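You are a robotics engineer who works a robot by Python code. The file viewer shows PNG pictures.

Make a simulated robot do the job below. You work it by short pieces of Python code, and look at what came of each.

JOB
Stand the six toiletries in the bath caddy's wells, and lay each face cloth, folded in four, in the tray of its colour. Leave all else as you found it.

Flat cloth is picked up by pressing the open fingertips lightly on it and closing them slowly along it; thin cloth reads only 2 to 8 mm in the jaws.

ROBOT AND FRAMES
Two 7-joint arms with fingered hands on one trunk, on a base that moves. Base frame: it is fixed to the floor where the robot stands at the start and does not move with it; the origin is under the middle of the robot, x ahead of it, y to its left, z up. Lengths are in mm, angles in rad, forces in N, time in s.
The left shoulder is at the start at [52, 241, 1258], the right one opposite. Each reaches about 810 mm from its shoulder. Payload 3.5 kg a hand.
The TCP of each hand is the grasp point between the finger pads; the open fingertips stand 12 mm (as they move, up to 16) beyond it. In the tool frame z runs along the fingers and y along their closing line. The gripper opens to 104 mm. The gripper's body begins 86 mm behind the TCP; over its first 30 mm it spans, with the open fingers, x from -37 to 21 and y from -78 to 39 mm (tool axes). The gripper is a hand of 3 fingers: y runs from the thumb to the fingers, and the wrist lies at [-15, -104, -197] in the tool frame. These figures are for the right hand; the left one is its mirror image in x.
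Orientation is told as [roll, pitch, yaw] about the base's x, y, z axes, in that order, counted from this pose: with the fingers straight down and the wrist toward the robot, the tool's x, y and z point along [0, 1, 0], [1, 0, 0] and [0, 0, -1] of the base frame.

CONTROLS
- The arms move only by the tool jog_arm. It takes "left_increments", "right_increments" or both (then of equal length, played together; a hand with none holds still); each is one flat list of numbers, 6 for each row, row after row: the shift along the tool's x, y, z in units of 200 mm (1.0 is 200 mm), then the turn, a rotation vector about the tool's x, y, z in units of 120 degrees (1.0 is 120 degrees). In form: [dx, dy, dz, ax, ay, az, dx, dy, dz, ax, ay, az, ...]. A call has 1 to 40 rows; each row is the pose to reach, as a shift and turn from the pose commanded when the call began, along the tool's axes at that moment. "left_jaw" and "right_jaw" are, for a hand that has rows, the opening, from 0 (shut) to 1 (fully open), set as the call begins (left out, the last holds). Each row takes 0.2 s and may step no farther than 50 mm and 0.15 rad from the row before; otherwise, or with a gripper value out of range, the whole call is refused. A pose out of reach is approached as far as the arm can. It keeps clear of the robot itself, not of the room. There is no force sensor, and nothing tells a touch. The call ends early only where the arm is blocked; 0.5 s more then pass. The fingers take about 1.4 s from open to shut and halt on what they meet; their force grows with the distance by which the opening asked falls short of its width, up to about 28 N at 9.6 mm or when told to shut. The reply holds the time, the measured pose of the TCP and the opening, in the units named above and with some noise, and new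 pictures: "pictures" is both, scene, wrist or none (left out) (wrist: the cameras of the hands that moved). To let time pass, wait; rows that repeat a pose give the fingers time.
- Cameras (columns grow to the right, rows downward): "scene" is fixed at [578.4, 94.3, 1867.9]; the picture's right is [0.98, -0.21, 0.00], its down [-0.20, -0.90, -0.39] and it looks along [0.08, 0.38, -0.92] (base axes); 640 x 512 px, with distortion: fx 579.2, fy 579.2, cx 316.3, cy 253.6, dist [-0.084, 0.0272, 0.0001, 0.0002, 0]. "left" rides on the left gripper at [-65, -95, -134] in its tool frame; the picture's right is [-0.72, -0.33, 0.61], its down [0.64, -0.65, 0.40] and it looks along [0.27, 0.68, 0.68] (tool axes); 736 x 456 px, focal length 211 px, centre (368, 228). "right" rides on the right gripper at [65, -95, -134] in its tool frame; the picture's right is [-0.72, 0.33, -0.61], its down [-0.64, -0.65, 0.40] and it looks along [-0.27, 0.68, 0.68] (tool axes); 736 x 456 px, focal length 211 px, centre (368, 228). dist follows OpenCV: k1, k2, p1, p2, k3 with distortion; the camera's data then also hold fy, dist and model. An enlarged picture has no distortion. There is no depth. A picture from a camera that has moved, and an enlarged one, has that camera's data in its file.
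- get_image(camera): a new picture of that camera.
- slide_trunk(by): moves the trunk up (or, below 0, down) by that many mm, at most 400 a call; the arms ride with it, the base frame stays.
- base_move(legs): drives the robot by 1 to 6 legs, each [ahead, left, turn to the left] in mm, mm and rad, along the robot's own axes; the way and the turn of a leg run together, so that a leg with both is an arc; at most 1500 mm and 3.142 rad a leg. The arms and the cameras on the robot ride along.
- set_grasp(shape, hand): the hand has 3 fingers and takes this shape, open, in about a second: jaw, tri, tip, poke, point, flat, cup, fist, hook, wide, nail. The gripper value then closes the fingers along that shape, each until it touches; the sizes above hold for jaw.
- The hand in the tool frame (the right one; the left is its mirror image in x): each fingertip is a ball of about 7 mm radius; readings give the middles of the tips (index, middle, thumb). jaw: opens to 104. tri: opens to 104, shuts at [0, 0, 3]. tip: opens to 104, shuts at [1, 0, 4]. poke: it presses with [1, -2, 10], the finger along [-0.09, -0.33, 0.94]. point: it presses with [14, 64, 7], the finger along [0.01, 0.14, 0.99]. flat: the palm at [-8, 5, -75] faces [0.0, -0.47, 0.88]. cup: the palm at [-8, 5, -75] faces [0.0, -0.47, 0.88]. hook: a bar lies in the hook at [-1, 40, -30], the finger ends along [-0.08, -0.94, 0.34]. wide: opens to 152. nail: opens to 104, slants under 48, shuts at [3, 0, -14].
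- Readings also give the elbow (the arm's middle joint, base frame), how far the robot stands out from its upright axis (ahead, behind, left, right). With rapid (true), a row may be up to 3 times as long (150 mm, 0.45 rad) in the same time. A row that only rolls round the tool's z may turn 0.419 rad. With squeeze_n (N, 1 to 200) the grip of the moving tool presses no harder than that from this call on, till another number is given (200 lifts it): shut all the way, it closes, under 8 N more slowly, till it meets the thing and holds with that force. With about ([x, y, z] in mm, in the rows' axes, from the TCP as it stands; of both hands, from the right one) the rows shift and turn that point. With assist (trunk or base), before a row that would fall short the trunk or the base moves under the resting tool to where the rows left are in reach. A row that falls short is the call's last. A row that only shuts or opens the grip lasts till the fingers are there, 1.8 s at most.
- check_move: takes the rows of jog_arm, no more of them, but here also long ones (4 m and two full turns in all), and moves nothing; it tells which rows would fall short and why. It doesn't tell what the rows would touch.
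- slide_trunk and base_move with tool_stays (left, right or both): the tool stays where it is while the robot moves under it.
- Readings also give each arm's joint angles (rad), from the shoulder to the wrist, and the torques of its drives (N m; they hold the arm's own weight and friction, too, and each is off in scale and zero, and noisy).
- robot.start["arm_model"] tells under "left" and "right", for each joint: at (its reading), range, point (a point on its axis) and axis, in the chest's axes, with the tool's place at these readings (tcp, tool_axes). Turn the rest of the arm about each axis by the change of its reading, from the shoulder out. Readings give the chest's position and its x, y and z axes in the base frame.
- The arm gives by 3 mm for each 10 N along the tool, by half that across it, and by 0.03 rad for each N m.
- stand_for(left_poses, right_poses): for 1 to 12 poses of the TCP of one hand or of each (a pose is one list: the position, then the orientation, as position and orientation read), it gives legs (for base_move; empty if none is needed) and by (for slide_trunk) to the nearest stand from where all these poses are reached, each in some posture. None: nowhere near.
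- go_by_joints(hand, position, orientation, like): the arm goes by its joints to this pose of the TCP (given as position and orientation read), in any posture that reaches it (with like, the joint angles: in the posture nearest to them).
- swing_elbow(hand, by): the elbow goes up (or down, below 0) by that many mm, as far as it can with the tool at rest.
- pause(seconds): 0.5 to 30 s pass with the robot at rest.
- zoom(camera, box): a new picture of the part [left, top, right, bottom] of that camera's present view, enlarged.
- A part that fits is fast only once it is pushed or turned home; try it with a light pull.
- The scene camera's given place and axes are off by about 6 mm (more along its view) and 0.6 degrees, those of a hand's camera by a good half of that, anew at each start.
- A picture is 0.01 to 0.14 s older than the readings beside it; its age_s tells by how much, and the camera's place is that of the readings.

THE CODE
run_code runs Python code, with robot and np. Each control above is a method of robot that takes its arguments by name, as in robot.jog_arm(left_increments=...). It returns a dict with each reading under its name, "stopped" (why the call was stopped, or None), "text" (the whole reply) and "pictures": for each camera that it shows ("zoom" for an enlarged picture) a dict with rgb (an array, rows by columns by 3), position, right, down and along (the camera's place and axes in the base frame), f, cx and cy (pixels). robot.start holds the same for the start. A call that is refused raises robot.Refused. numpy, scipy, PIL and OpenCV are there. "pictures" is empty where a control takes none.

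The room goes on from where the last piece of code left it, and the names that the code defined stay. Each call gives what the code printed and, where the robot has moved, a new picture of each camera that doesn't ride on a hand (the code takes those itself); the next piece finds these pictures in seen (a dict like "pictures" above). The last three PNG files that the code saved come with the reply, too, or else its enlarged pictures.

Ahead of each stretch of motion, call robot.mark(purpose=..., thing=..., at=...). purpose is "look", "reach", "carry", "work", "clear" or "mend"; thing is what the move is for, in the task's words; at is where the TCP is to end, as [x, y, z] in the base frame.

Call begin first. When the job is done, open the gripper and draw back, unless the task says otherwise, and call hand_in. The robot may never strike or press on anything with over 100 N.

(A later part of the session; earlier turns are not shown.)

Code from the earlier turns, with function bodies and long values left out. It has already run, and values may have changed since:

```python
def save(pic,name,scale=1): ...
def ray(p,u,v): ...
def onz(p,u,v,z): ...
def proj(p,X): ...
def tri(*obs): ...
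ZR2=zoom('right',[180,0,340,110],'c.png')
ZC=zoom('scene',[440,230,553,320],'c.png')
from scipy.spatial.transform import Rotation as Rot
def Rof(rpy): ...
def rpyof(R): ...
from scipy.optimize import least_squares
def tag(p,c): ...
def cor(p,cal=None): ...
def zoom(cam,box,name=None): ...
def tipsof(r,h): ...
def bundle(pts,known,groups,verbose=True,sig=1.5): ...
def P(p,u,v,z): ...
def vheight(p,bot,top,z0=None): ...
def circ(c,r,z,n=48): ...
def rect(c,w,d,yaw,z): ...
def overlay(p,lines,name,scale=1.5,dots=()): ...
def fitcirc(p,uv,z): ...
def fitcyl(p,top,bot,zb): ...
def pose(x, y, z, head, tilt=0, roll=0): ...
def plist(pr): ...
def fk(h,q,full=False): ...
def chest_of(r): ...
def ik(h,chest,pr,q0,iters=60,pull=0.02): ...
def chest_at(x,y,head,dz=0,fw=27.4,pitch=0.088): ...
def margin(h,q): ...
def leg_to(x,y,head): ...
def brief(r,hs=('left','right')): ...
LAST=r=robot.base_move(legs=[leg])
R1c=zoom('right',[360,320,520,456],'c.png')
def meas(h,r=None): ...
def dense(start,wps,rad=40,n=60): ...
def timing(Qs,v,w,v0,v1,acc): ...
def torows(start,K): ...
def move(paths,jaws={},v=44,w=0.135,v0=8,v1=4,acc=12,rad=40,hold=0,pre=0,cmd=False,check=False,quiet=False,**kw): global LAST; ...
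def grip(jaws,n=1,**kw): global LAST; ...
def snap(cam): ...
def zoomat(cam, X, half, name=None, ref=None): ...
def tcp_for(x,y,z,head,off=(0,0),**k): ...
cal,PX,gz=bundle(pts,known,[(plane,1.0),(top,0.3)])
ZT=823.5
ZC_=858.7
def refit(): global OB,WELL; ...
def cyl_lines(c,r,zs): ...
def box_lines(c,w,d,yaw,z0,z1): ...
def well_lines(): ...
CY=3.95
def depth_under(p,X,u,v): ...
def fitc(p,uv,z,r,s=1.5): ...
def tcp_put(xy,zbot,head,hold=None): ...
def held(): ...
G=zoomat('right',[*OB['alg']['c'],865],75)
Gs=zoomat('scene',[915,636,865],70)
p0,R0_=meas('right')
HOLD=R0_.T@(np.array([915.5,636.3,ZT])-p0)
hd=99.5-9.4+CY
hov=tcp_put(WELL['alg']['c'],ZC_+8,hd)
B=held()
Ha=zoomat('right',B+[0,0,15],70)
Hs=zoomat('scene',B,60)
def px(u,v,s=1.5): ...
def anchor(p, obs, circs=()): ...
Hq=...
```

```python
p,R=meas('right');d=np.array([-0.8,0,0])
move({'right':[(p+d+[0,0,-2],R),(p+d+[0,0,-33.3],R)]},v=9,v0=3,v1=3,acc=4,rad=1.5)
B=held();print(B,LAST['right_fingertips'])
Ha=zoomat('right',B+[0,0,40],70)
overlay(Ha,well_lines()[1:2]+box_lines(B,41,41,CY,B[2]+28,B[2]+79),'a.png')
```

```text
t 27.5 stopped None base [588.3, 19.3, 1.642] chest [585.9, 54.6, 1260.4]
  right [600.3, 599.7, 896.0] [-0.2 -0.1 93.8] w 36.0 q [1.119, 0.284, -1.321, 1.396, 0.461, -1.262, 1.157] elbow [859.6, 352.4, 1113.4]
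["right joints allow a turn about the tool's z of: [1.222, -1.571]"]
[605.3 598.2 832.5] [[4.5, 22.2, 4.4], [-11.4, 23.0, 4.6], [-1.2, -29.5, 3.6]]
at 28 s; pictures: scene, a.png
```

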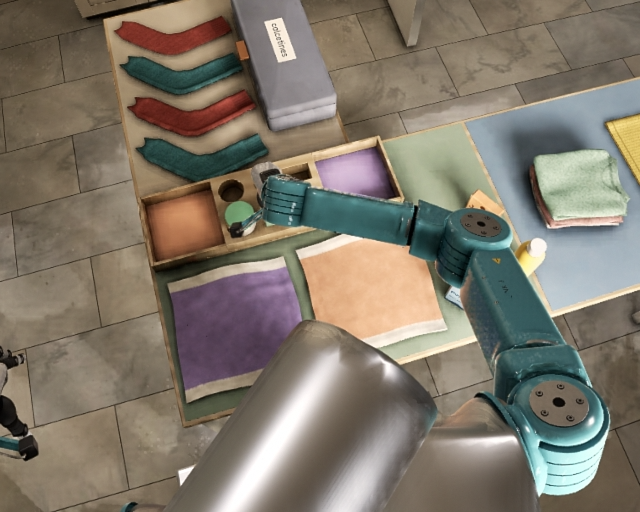

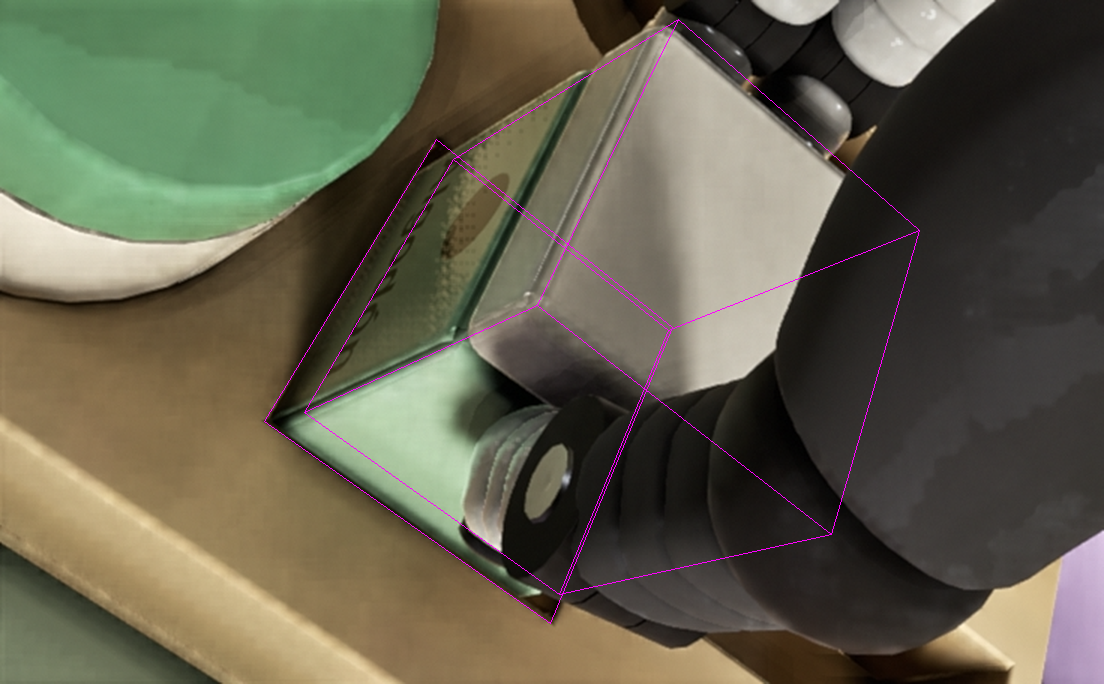

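```python
g=tcp_for(*OB['soap']['c'],879.5,33.2,(-1.5,-2))
p,R=meas('right')
path=[(p+[0,0,80],R),(g[0]+[0,0,100],g[1]),g]
r=move({'right':path},rad=[45,45],acc=10,check=True)
if 'every row is in reach' in r['text']:
    robot.mark(purpose='clear',thing='green cotton-swab box',at=[600,600,960])
    grip({'right':56})
    robot.mark(purpose='reach',thing='soap',at=[float(x) for x in g[0]])
    move({'right':path},rad=[45,45],acc=10)
    print(g[0])
    G=zoomat('right',[*OB['soap']['c'],860],85)
    overlay(G,box_lines(OB['soap']['c'],64.5,20.5,-56.8,ZT,ZT+68),'a.png')
    Sx=zoomat('scene',[600,630,860],130,'b.png')
```

```text
17 rows: every row is in reach
right fingertips at the last pose, as now bent (base frame): [[1020.0, 536.0, 875.0], [1030.0, 523.0, 875.0], [981.0, 503.0, 876.0]]
t 28.9 stopped None base [588.3, 19.3, 1.642] chest [585.9, 54.5, 1260.4]
  right [600.2, 599.7, 896.0] [-0.2 -0.1 93.8] w 53.8 q [1.119, 0.284, -1.321, 1.396, 0.461, -1.262, 1.157] elbow [859.6, 352.4, 1113.4]
  tips [[5.9, 34.2, 3.9], [-10.6, 35.8, 4.0], [-0.5, -35.3, 2.4]]
t 32.8 stopped None base [588.3, 19.3, 1.642] chest [584.1, 54.3, 1259.0]
  right [1002.1, 520.1, 878.4] [-0.3  0.2 33.3] w 53.9 q [0.82, 1.11, -1.101, 1.756, 0.529, -1.45, 1.782] elbow [1075.1, 224.7, 1147.9]
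["right joints allow a turn about the tool's z of: [1.92, -1.047]"]
[1005.3  518.4  879.5]
at 33 s; pictures: scene, a.png, b.png
```

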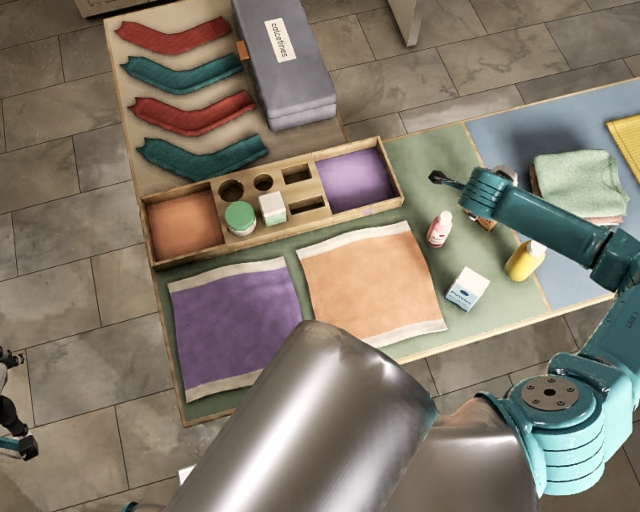

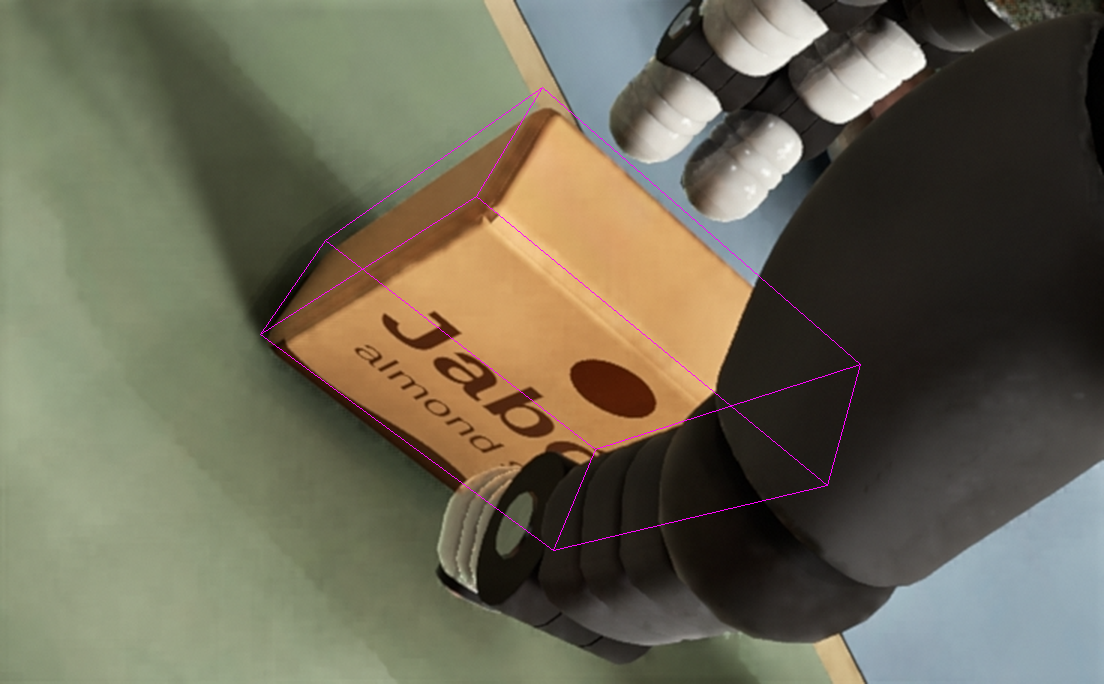

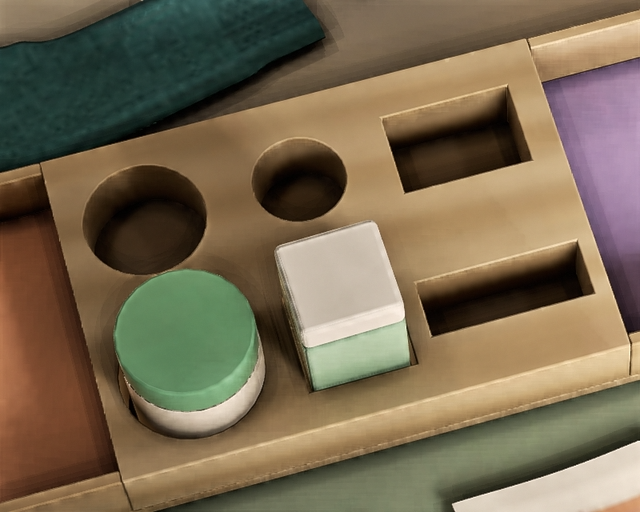

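```python
grip({'right':0},squeeze_n=12)
G=zoomat('right',[*OB['soap']['c'],860],85)
c=np.array([1004.5,514.6])
overlay(G,box_lines(c,64,20,-56.8,ZT,ZT+67),'a.png')
```

```text
t 35.0 stopped None base [588.2, 19.3, 1.642] chest [584.1, 54.3, 1259.0]
  right [1002.0, 520.1, 878.6] [-0.3  0.2 33.3] w 16.8 q [0.822, 1.11, -1.101, 1.756, 0.529, -1.452, 1.782] elbow [1075.1, 224.7, 1147.9]
  tips [[6.1, 14.1, 3.7], [-11.5, 14.6, 3.6], [-0.1, -18.4, 2.1]]
at 35 s; pictures: scene, a.png
```

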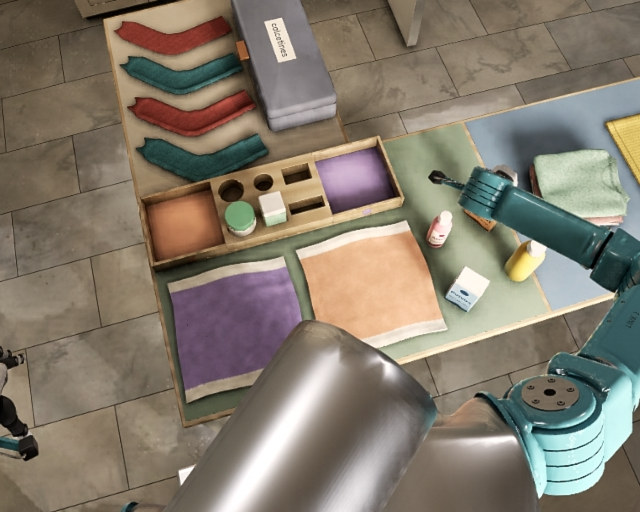

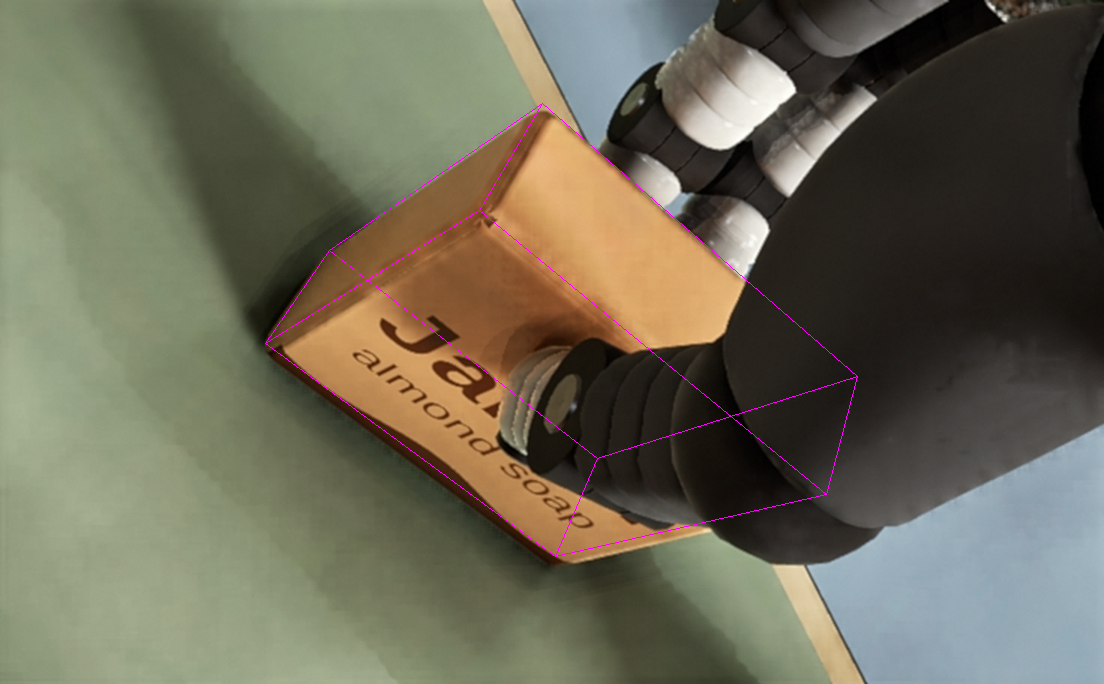

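```python
p0,R0_=meas('right');HOLD=R0_.T@(np.array([1004.1,513.8,ZT])-p0);print(HOLD)
hd=33.3+(CY+56.8)
hov=tcp_put(WELL['soap']['c'],ZC_+8,hd)
robot.mark(purpose='carry',thing='soap',at=[float(x) for x in tcp_put(WELL['soap']['c'],831,hd)[0]])
move({'right':[(p0+[0,0,60],R0_),pose(940,590,965,55),(hov[0]+[0,0,35],hov[1]),hov]},rad=[30,80,30])
print(LAST['right_fingertips'],hov[0])
B=held();print('bottom',B)
Ha=zoomat('right',B+[0,0,15],75)
overlay(Ha,well_lines()[1:3]+box_lines(B,64,20,CY,B[2],B[2]+67),'a.png')
Hs=zoomat('scene',B,60);overlay(Hs,well_lines()+box_lines(B,64,20,CY,B[2],B[2]+67),'b.png')
```

```text
[-6.1 -1.5 55.1]
t 38.3 stopped None base [588.3, 19.3, 1.642] chest [585.8, 53.4, 1260.4]
  right [667.2, 601.3, 924.7] [ 0.3 -0.1 93.9] w 16.1 q [1.108, 0.487, -1.237, 1.578, 0.532, -1.281, 1.075] elbow [924.4, 343.2, 1120.8]
["right joints allow a turn about the tool's z of: [1.571, -1.745]"]
[[6.1, 14.1, 3.7], [-10.4, 14.0, 4.6], [-0.1, -18.4, 2.1]] [663.9 603.3 921.8]
bottom [673.2 600.2 869.5]
at 38 s; pictures: scene, a.png, b.png
```

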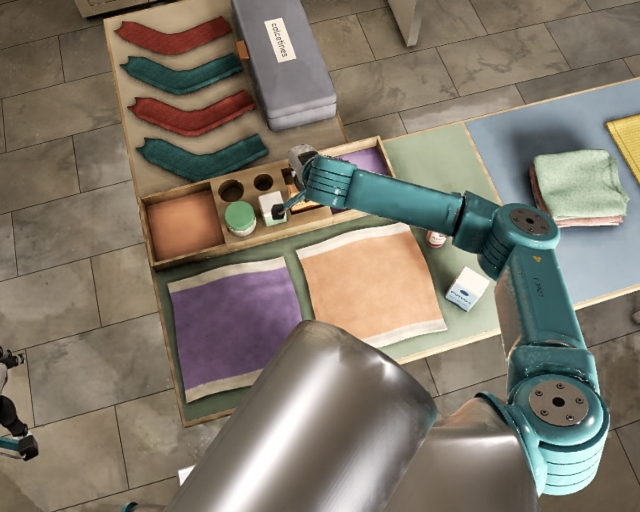

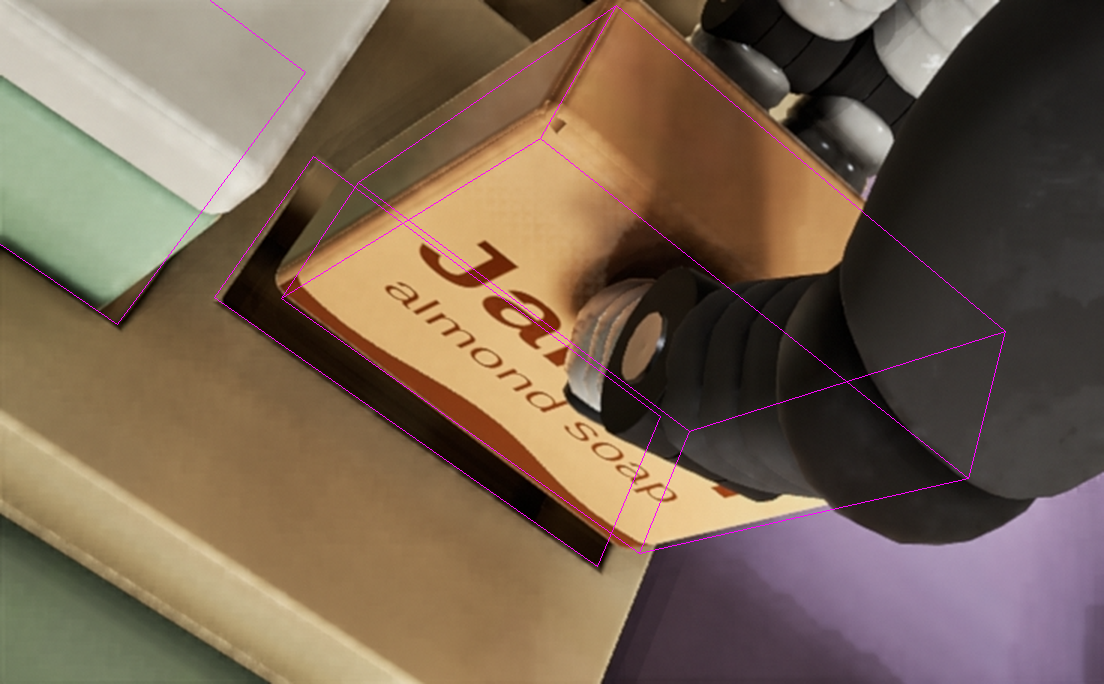

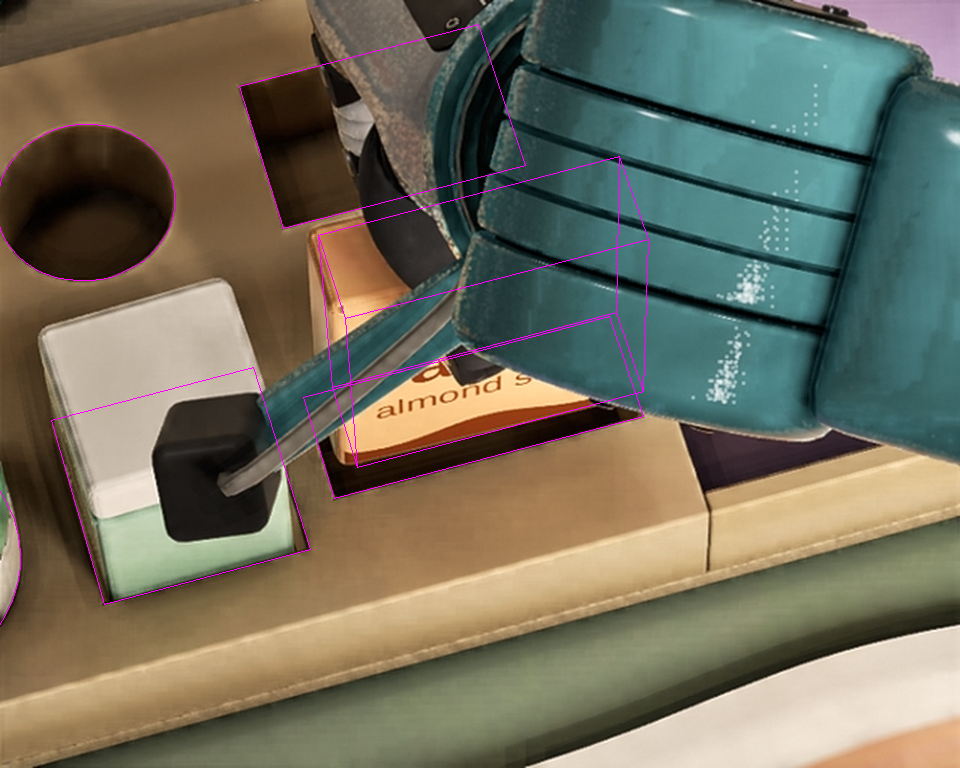

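```python
Hq=anchor(Ha,[(PX['sl0'],(316,156)),(PX['sl3'],(218,303)),(PX['sl2'],(602,571)),(PX['sq2'],(121,327))])
X,e=tri((cor(Hq),*px(271,284)),(cor(Hs),*px(340,468)));print(X,e)
print('top near-left',tri((cor(Hq),*px(548,108)),(cor(Hs),*px(334,308))))
def inwell(n,X): 
    a=np.radians(CY);d=np.array(X)[:2]-WELL[n]['c'];return np.array([d[0]*np.cos(a)+d[1]*np.sin(a),-d[0]*np.sin(a)+d[1]*np.cos(a)])
print(WELL['soap'])
for z in (X[2],869.5): print(z,[inwell('soap',P(Hq,*px(*a),z)) for a in ((271,284),(635,555),(347,172))],[inwell('soap',P(Hq,*px(*a),z+67)) for a in ((548,108),(622,-8))])
```

```text
cam shift [-0.5  0.6 -1.3] res 0.6
[637.9 585.7 875.7] [0.11230879677231646, 0.11230879677236699]
top near-left (array([640.2, 591.4, 936. ]), [0.18085582233439215, 0.18085582233423786])
{'c': array([670.2, 602.2]), 'w': np.float64(69.54504251172247), 'd': np.float64(25.499410648228245)}
875.6698545905551 [array([-33.2, -14.1]), array([ 29.9, -15.3]), array([-33.2,   4.8])] [array([-32.8, -13.1]), array([-32.1,   4.2])]
869.5 [array([-32.1, -11.3]), array([ 33.1, -12.6]), array([-32. ,   8.1])] [array([-30.9,  -8.9]), array([-30.2,   9.4])]
at 38 s; pictures: none, as the robot has not moved
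```

```python
p,R=meas('right');d=np.array([-0.8,1.3,0]);R2_=Rot.from_euler('z',0.8,degrees=True).as_matrix()@R
move({'right':[(p+d+[0,0,-4],R2_),(p+d+[0,0,-38],R2_)]},v=9,v0=3,v1=3,acc=4,rad=2)
B=held();print(B,LAST['right_fingertips'])
Ha=zoomat('right',B+[0,0,40],75)
overlay(Ha,well_lines()[1:3]+box_lines(B,64,20,CY,B[2]+28,B[2]+67),'a.png')
```

```text
t 40.0 stopped None base [588.3, 19.3, 1.642] chest [585.8, 53.4, 1260.4]
  right [666.2, 604.4, 886.3] [ 0.2 -0.1 94.8] w 16.1 q [1.051, 0.461, -1.257, 1.492, 0.48, -1.182, 1.065] elbow [915.8, 335.3, 1104.5]
["right joints allow a turn about the tool's z of: [1.571, -1.745]"]
[672.2 603.4 831.1] [[6.1, 14.1, 3.7], [-10.4, 14.0, 4.6], [-0.1, -18.4, 2.1]]
at 40 s; pictures: scene, a.png
```

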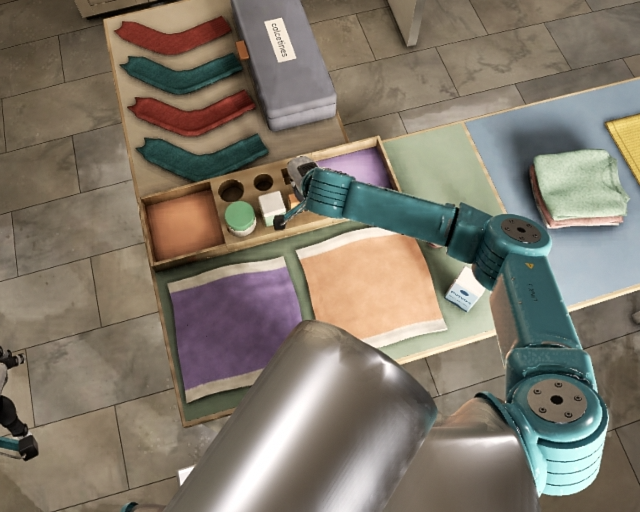

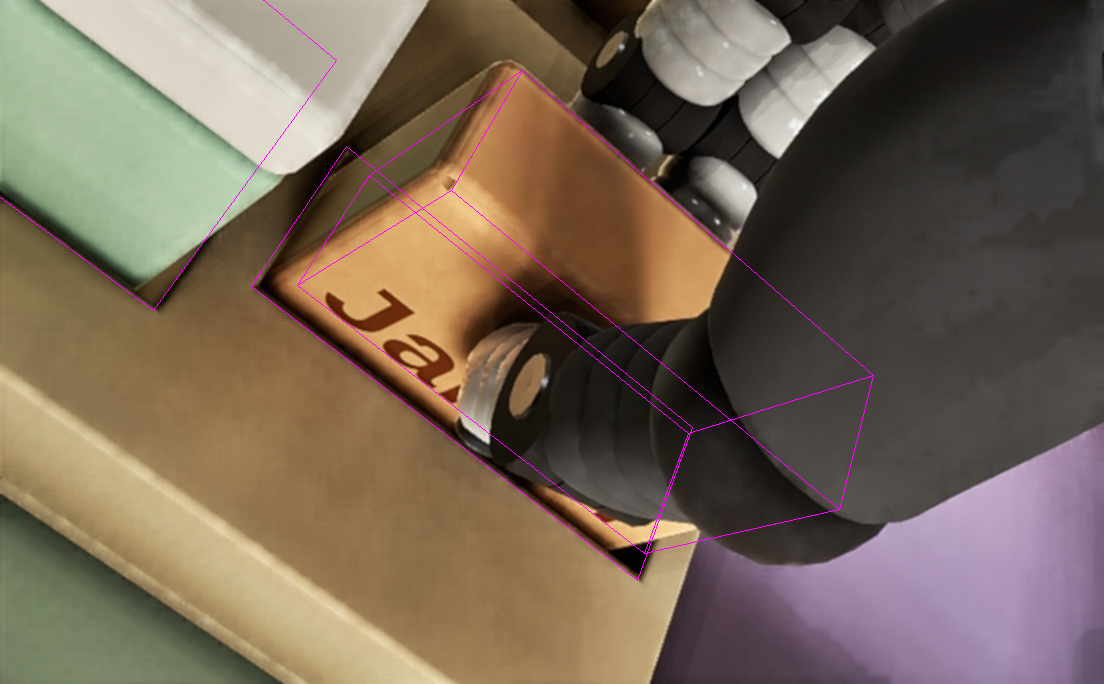

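```python
tag(ZR2,'right')
o=OB['yellow'];k=OB['pink']
overlay(ZR2,cyl_lines(o['c'],o['r'],[ZT,ZT+80,ZT+95])+cyl_lines(o['c'],14,[ZT+o['h']])+cyl_lines(k['c'],k['r'],[ZT,ZT+70,ZT+82])+box_lines(OB['pol']['c'],50.5,32.5,-47.6,ZT,ZT+102),'a.png')
overlay(R1c,cyl_lines(k['c'],k['r'],[ZT,ZT+70,ZT+82])+cyl_lines(k['c'],10.5,[ZT+k['h']]),'b.png')
overlay(ZC,cyl_lines(o['c'],o['r'],[ZT,ZT+80,ZT+95])+box_lines(OB['pol']['c'],50.5,32.5,-47.6,ZT,ZT+102),'c.png')
```

```text
at 40 s; pictures: a.png, b.png, c.png
```

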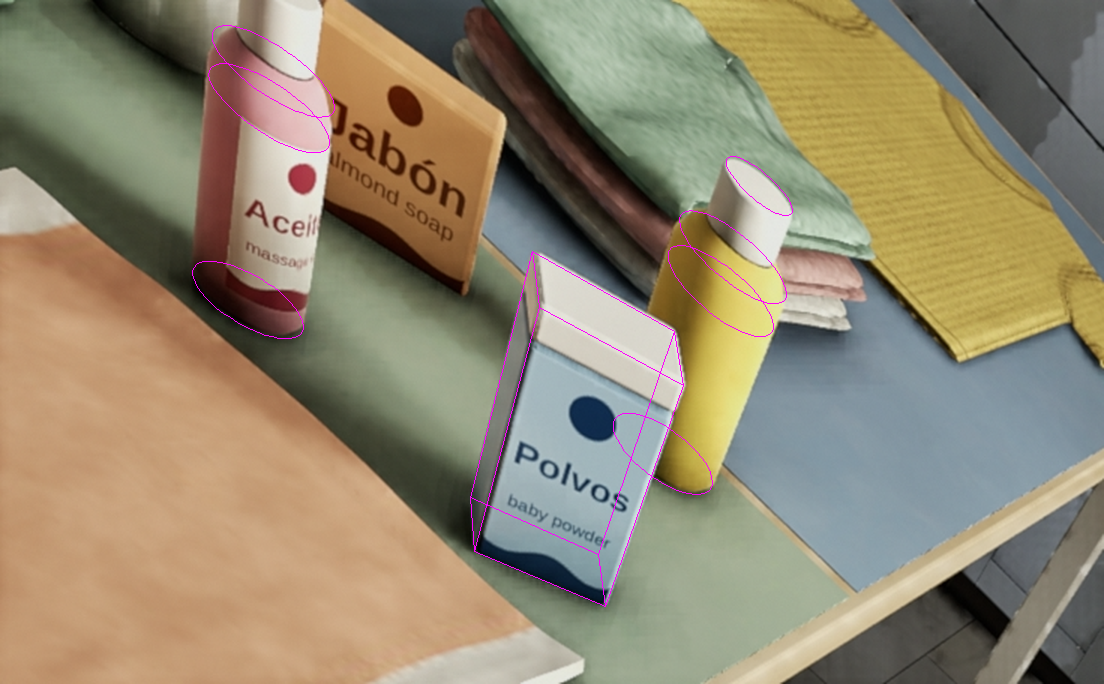

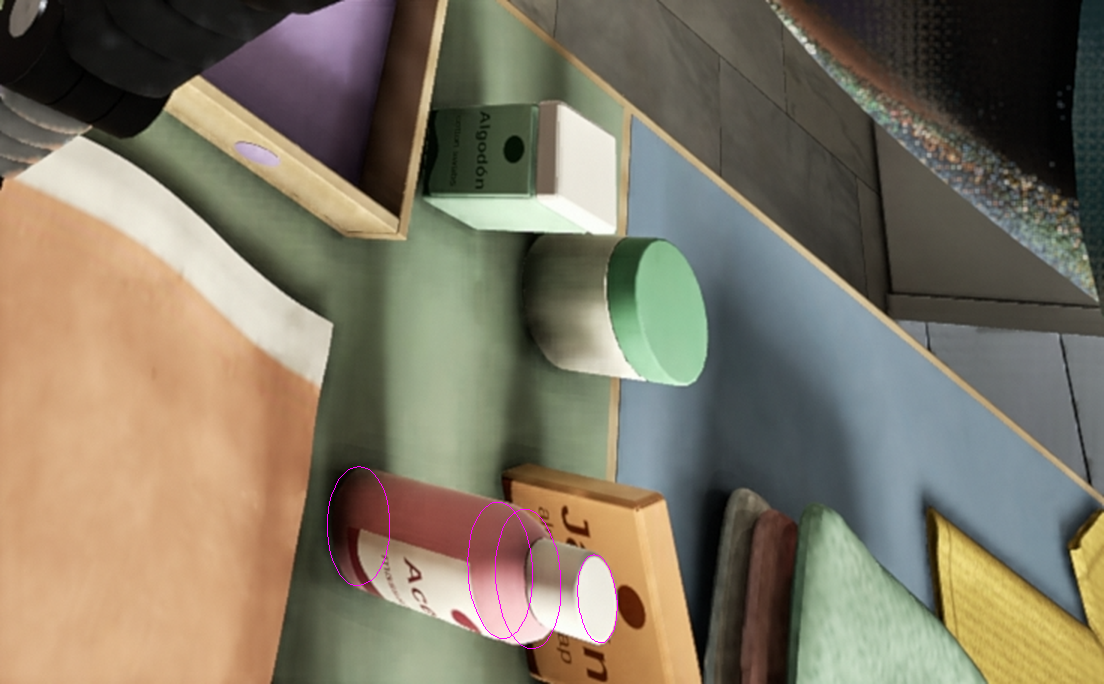

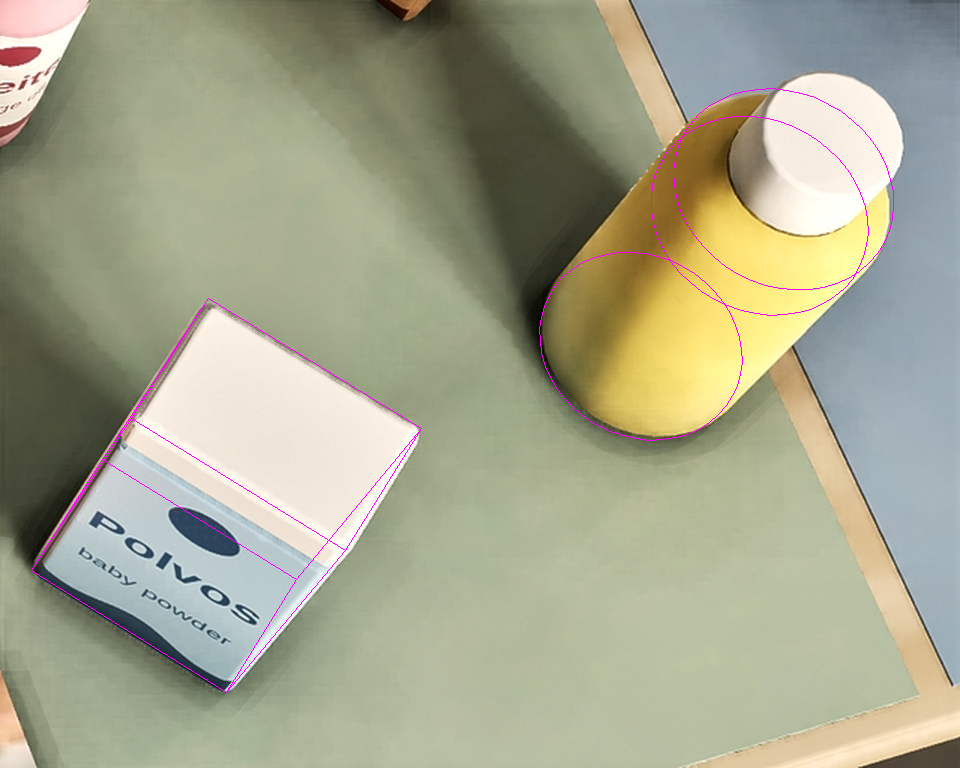

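```python
g=tcp_for(*OB['yellow']['c'],907.5,108,(-2,-3))
p,R=meas('right')
path=[(p+[0,0,85],R),(g[0]+[0,0,100],g[1]),g]
r=move({'right':path},rad=[45,35],acc=10,check=True)
if 'every row is in reach' in r['text']:
    robot.mark(purpose='clear',thing='soap',at=[666,604,960])
    grip({'right':76})
    robot.mark(purpose='reach',thing='yellow bottle',at=[float(x) for x in g[0]])
    move({'right':path},rad=[45,35],acc=10)
    print(g[0]);o=OB['yellow']
    G=zoomat('right',[*o['c'],885],90)
    overlay(G,cyl_lines(o['c'],o['r'],[ZT,ZT+80])+cyl_lines(o['c'],14,[ZT+o['h']]),'a.png')
    Sx=zoomat('scene',[600,630,860],130,'b.png')
```

```text
17 rows: every row is in reach
right fingertips at the last pose, as now bent (base frame): [[1026.0, 407.0, 903.0], [1042.0, 412.0, 903.0], [1042.0, 379.0, 904.0]]
t 41.6 stopped None base [588.3, 19.3, 1.642] chest [585.8, 53.4, 1260.4]
  right [665.6, 604.8, 883.1] [ 0.2 -0.1 94.8] w 78.8 q [1.051, 0.463, -1.257, 1.492, 0.48, -1.182, 1.065] elbow [915.8, 335.3, 1104.5]
  tips [[6.2, 44.6, 4.1], [-10.4, 44.4, 4.3], [-0.4, -46.2, 3.2]]
t 45.4 stopped None base [588.3, 19.3, 1.642] chest [585.5, 52.7, 1261.2]
  right [1037.4, 394.4, 909.3] [ -0.2   0.1 108.2] w 79.1 q [0.813, 1.784, -1.433, 1.981, 1.374, -0.23, 0.068] elbow [1126.3, 94.5, 1290.2]
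["right joints allow a turn about the tool's z of: [0.0, 0.0]"]
[1036.   395.5  907.5]
at 45 s; pictures: scene, a.png, b.png
```

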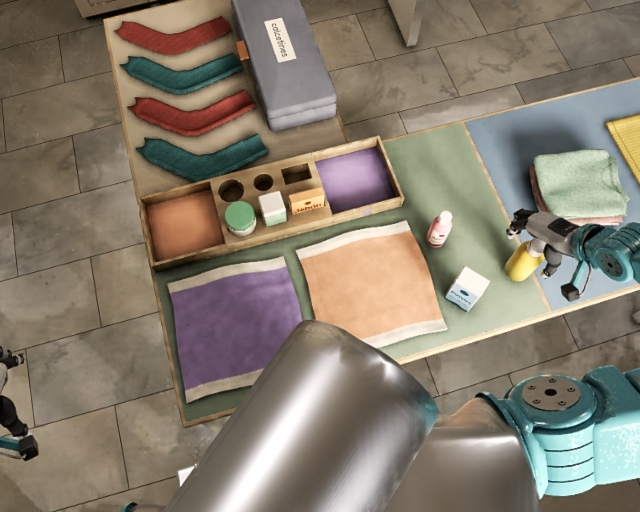

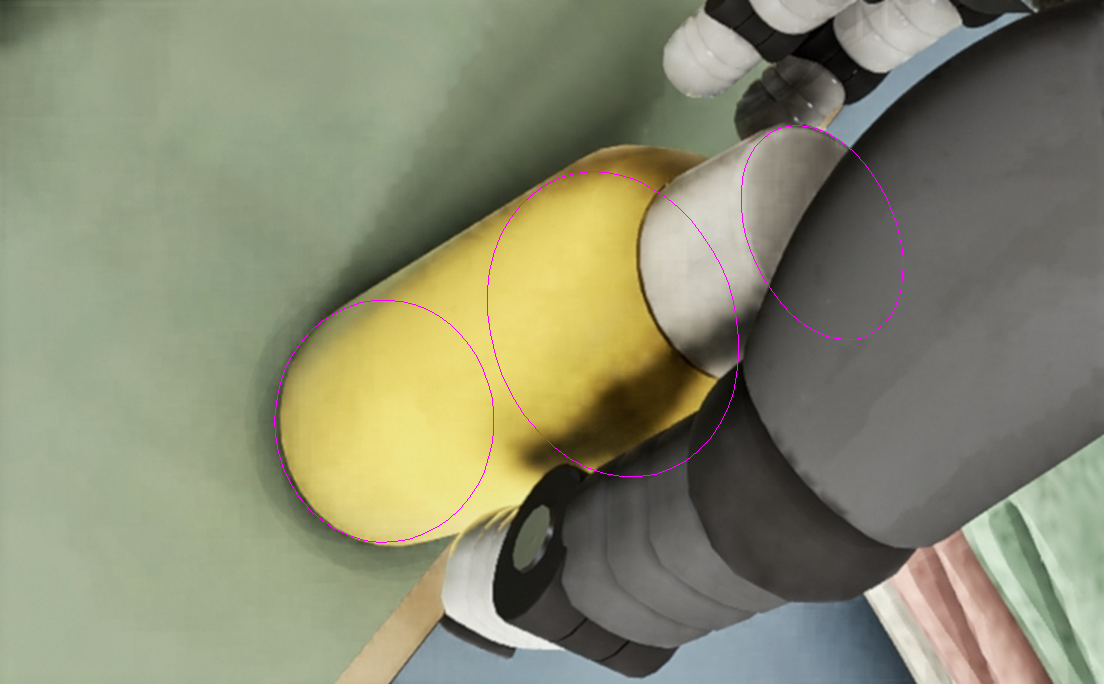

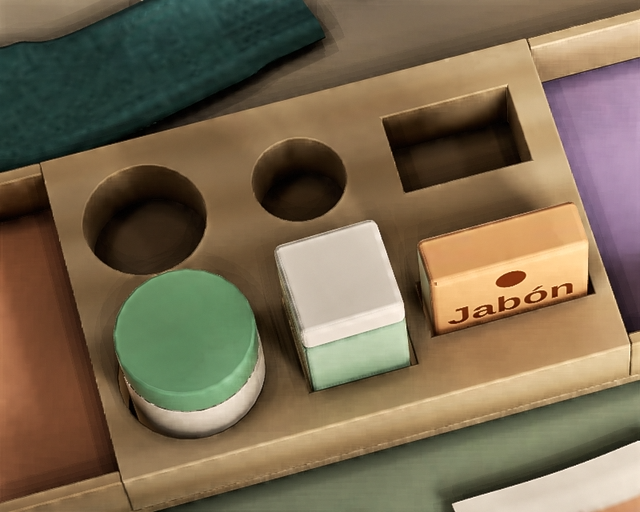

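```python
grip({'right':0},squeeze_n=14)
G=zoomat('right',[*o['c'],885],90)
overlay(G,cyl_lines(o['c'],o['r'],[ZT,ZT+80])+cyl_lines(o['c'],14,[ZT+o['h']]),'a.png')
p0,R0_=meas('right');HOLD=R0_.T@(np.r_[o['c']+[0.8,-0.5],ZT]-p0);print(HOLD)
hov=tcp_put(WELL['yellow']['c'],ZC_+8,115)
path=[(p0+[0,0,50],R0_),pose(990,640,985,105),pose(700,685,985,112),(hov[0]+[0,0,30],hov[1]),hov]
r=move({'right':path},rad=[30,110,60,25],check=True)
```

```text
t 47.6 stopped None base [588.3, 19.3, 1.642] chest [585.4, 52.7, 1261.2]
  right [1036.1, 396.1, 910.7] [ -0.2   0.1 108.2] w 42.0 q [0.815, 1.785, -1.433, 1.983, 1.372, -0.232, 0.07] elbow [1127.8, 96.0, 1289.4]
  tips [[6.1, 22.0, 5.4], [-11.0, 24.3, 3.9], [0.4, -36.6, 3.5]]
[-1.9 -4.  87.2]
20 rows: every row is in reach
right fingertips at the last pose, as now bent (base frame): [[515.0, 686.0, 949.0], [529.0, 695.0, 950.0], [545.0, 635.0, 951.0]]
at 48 s; pictures: scene, a.png
```

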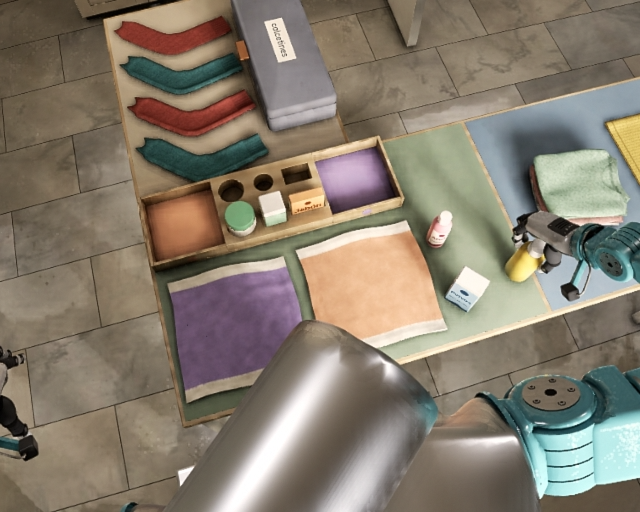

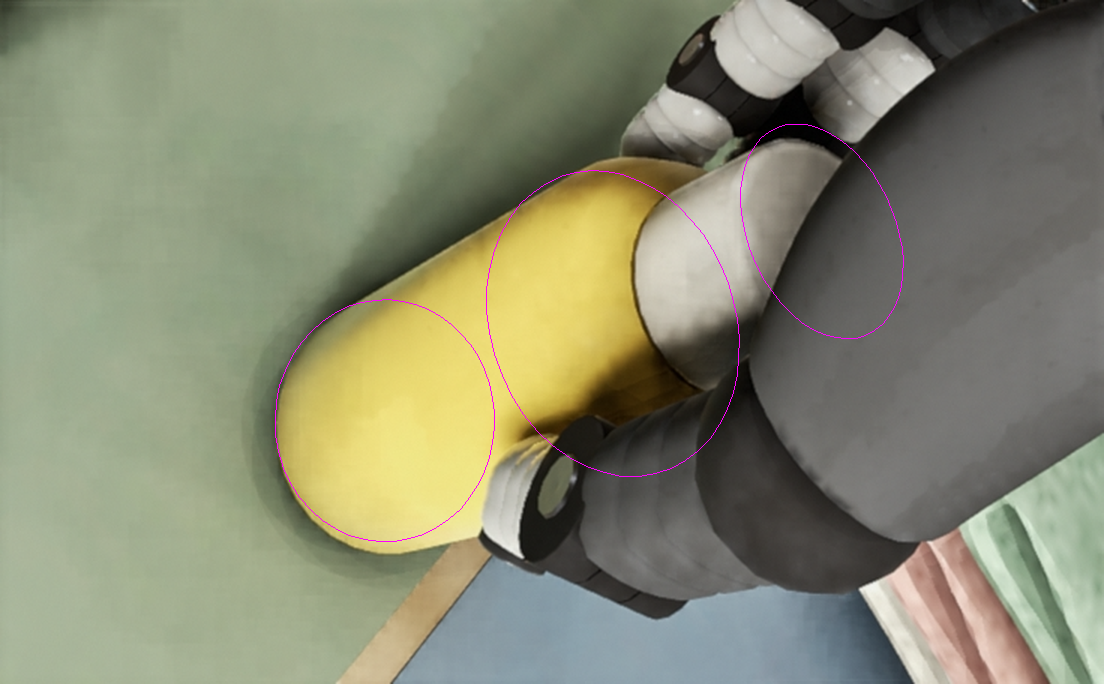

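```python
HOLD=R0_.T@(np.r_[o['c']+[1.5,-1.3],ZT]-p0)+[0,0,-1.5];print(HOLD)
hov=tcp_put(WELL['yellow']['c'],ZC_+8,115)
path=[(p0+[0,0,50],R0_),pose(990,640,985,105),pose(700,685,985,112),(hov[0]+[0,0,30],hov[1]),hov]
robot.mark(purpose='carry',thing='yellow bottle',at=[float(x) for x in tcp_put(WELL['yellow']['c'],831,115)[0]])
move({'right':path},rad=[30,110,60,25])
print(LAST['right_fingertips'],hov[0])
B=held();print('bottom',B)
Ha=zoomat('right',B+[0,0,40],85)
overlay(Ha,well_lines()+cyl_lines(B,o['r'],[B[2]])+cyl_lines(B,14,[B[2]+o['h']]),'a.png')
Hs=zoomat('scene',B,60);overlay(Hs,well_lines()+cyl_lines(B,o['r'],[B[2],B[2]+80]),'b.png')
```

```text
[-2.4 -5.  85.7]
t 52.0 stopped None base [588.3, 19.3, 1.642] chest [585.4, 53.7, 1259.8]
  right [528.2, 670.4, 953.8] [ -0.2  -0.1 114.8] w 36.3 q [1.339, 0.009, -1.299, 0.82, 0.853, -0.958, 0.517] elbow [777.0, 376.9, 1171.1]
["right joints allow a turn about the tool's z of: [0.698, -0.524]"]
[[5.8, 20.6, 4.5], [-11.0, 23.5, 3.7], [0.0, -33.5, 3.8]] [527.2 669.2 952.4]
bottom [532.6 667.1 868.1]
at 52 s; pictures: scene, a.png, b.png
```

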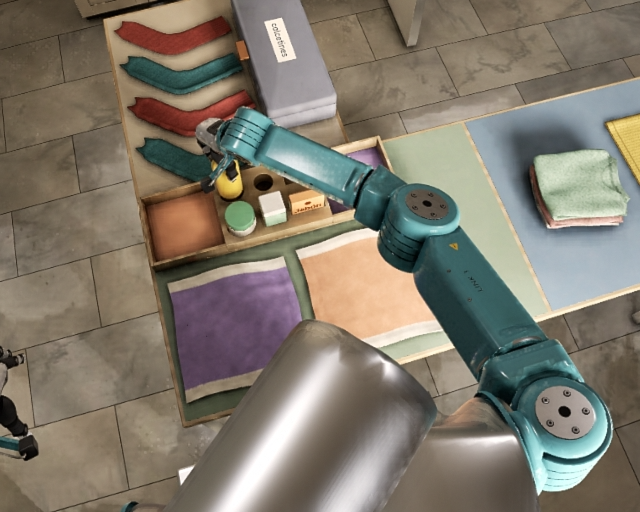

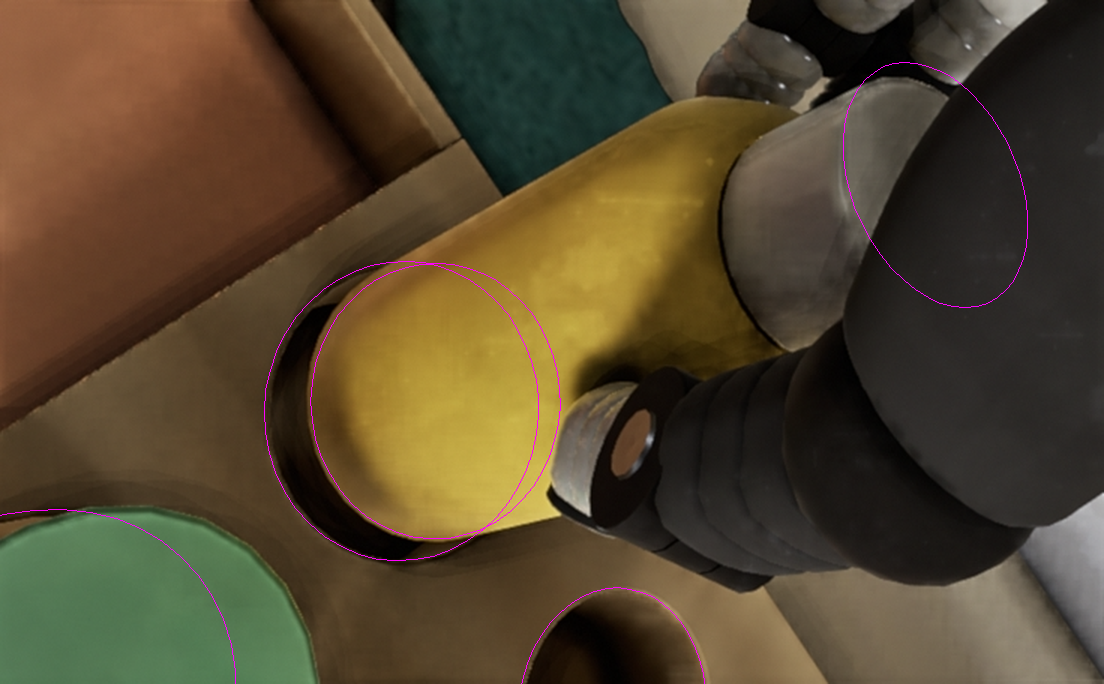

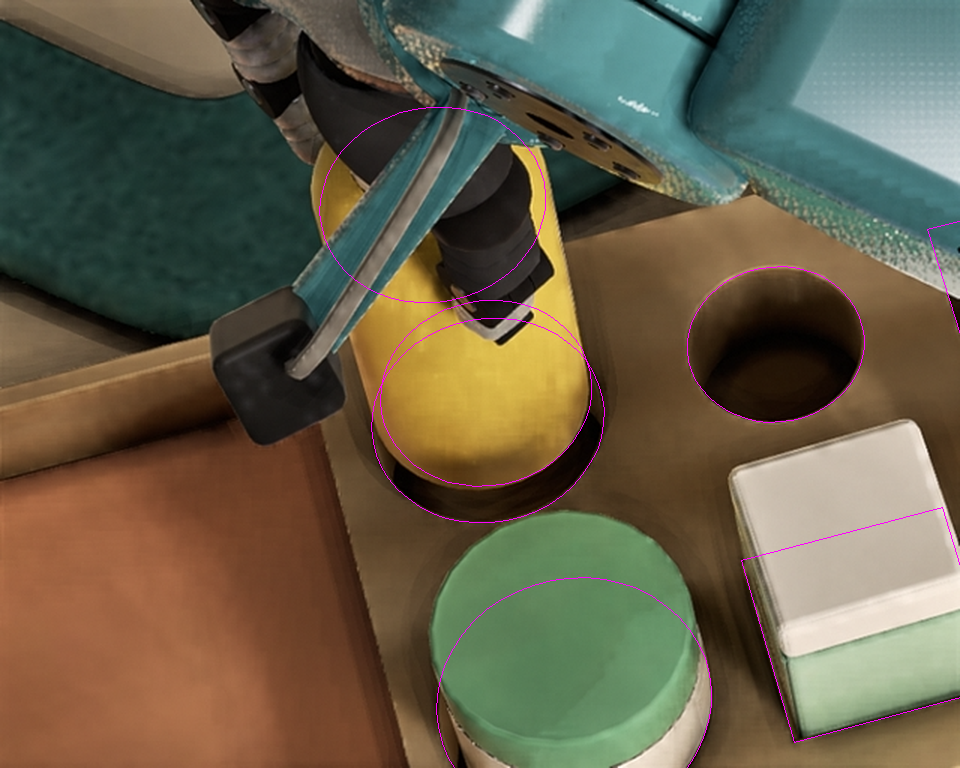

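```python
p,R=meas('right');d=np.array([-0.2,-0.7,0])
move({'right':[(p+d+[0,0,-4],R),(p+d+[0,0,-36.8],R)]},v=9,v0=3,v1=3,acc=4,rad=2)
B=held();print(B,LAST['right_fingertips'])
Ha=zoomat('right',B+[0,0,60],85)
overlay(Ha,well_lines()+cyl_lines(B,14,[B[2]+o['h']]),'a.png')
```

```text
t 53.6 stopped None base [588.3, 19.3, 1.642] chest [585.3, 53.4, 1259.9]
  right [527.9, 669.1, 916.5] [  0.   -0.1 114.9] w 35.9 q [1.285, -0.026, -1.304, 0.735, 0.827, -0.876, 0.492] elbow [767.9, 369.8, 1152.3]
["right joints allow a turn about the tool's z of: [0.698, -0.349]"]
[532.1 665.7 830.8] [[5.8, 20.6, 4.5], [-11.0, 23.5, 3.7], [0.0, -33.5, 3.8]]
at 54 s; pictures: scene, a.png
```

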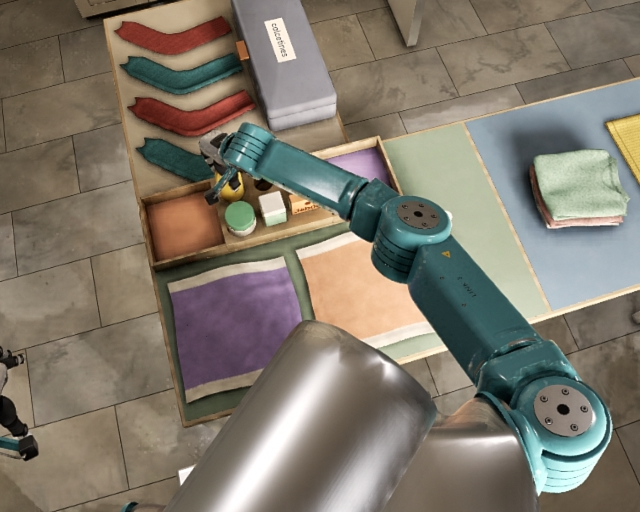

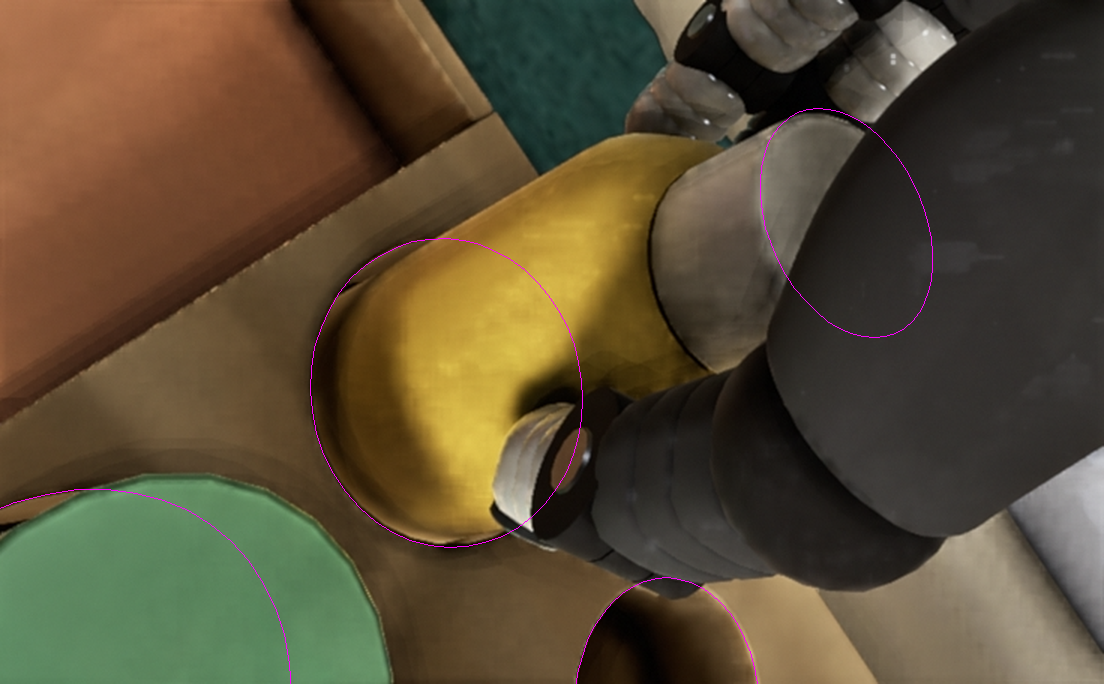

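```python
k=OB['pink'];g=tcp_for(*k['c'],ZT+65+4,110,(-2.3,-3.5))
p,R=meas('right')
path=[(p+[0,0,90],R),(g[0]+[0,0,100],g[1]),g]
r=move({'right':path},rad=[30,35],acc=10,check=True)
if 'every row is in reach' in r['text']:
    robot.mark(purpose='clear',thing='yellow bottle',at=[528,669,1000])
    grip({'right':68})
    robot.mark(purpose='reach',thing='pink bottle',at=[float(x) for x in g[0]])
    move({'right':path},rad=[30,35],acc=10)
    print(g[0]);o=OB['pink']
    G=zoomat('right',[*o['c'],880],85)
    overlay(G,cyl_lines(o['c'],o['r'],[ZT,ZT+65])+cyl_lines(o['c'],10.5,[ZT+o['h']]),'a.png')
    Sx=zoomat('scene',[600,630,880],130,'b.png')
```

```text
17 rows: every row is in reach
right fingertips at the last pose, as now bent (base frame): [[887.0, 509.0, 888.0], [902.0, 517.0, 888.0], [911.0, 461.0, 889.0]]
t 55.1 stopped None base [588.3, 19.3, 1.642] chest [585.3, 53.5, 1259.9]
  right [527.9, 668.2, 917.3] [  0.1  -0.1 114.7] w 65.7 q [1.285, -0.024, -1.304, 0.735, 0.829, -0.878, 0.492] elbow [767.9, 369.8, 1152.3]
  tips [[6.1, 40.8, 4.6], [-11.5, 40.7, 3.7], [-0.1, -42.2, 2.1]]
t 58.9 stopped None base [588.3, 19.3, 1.642] chest [585.4, 53.4, 1260.0]
  right [900.4, 494.8, 889.8] [ -0.2  -0.1 110.2] w 66.0 q [0.92, 1.326, -1.321, 1.944, 0.829, -0.628, 0.637] elbow [1100.1, 193.3, 1194.3]
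["right joints allow a turn about the tool's z of: [2.618, -0.175]"]
[899.5 492.  892.5]
at 59 s; pictures: scene, a.png, b.png
```

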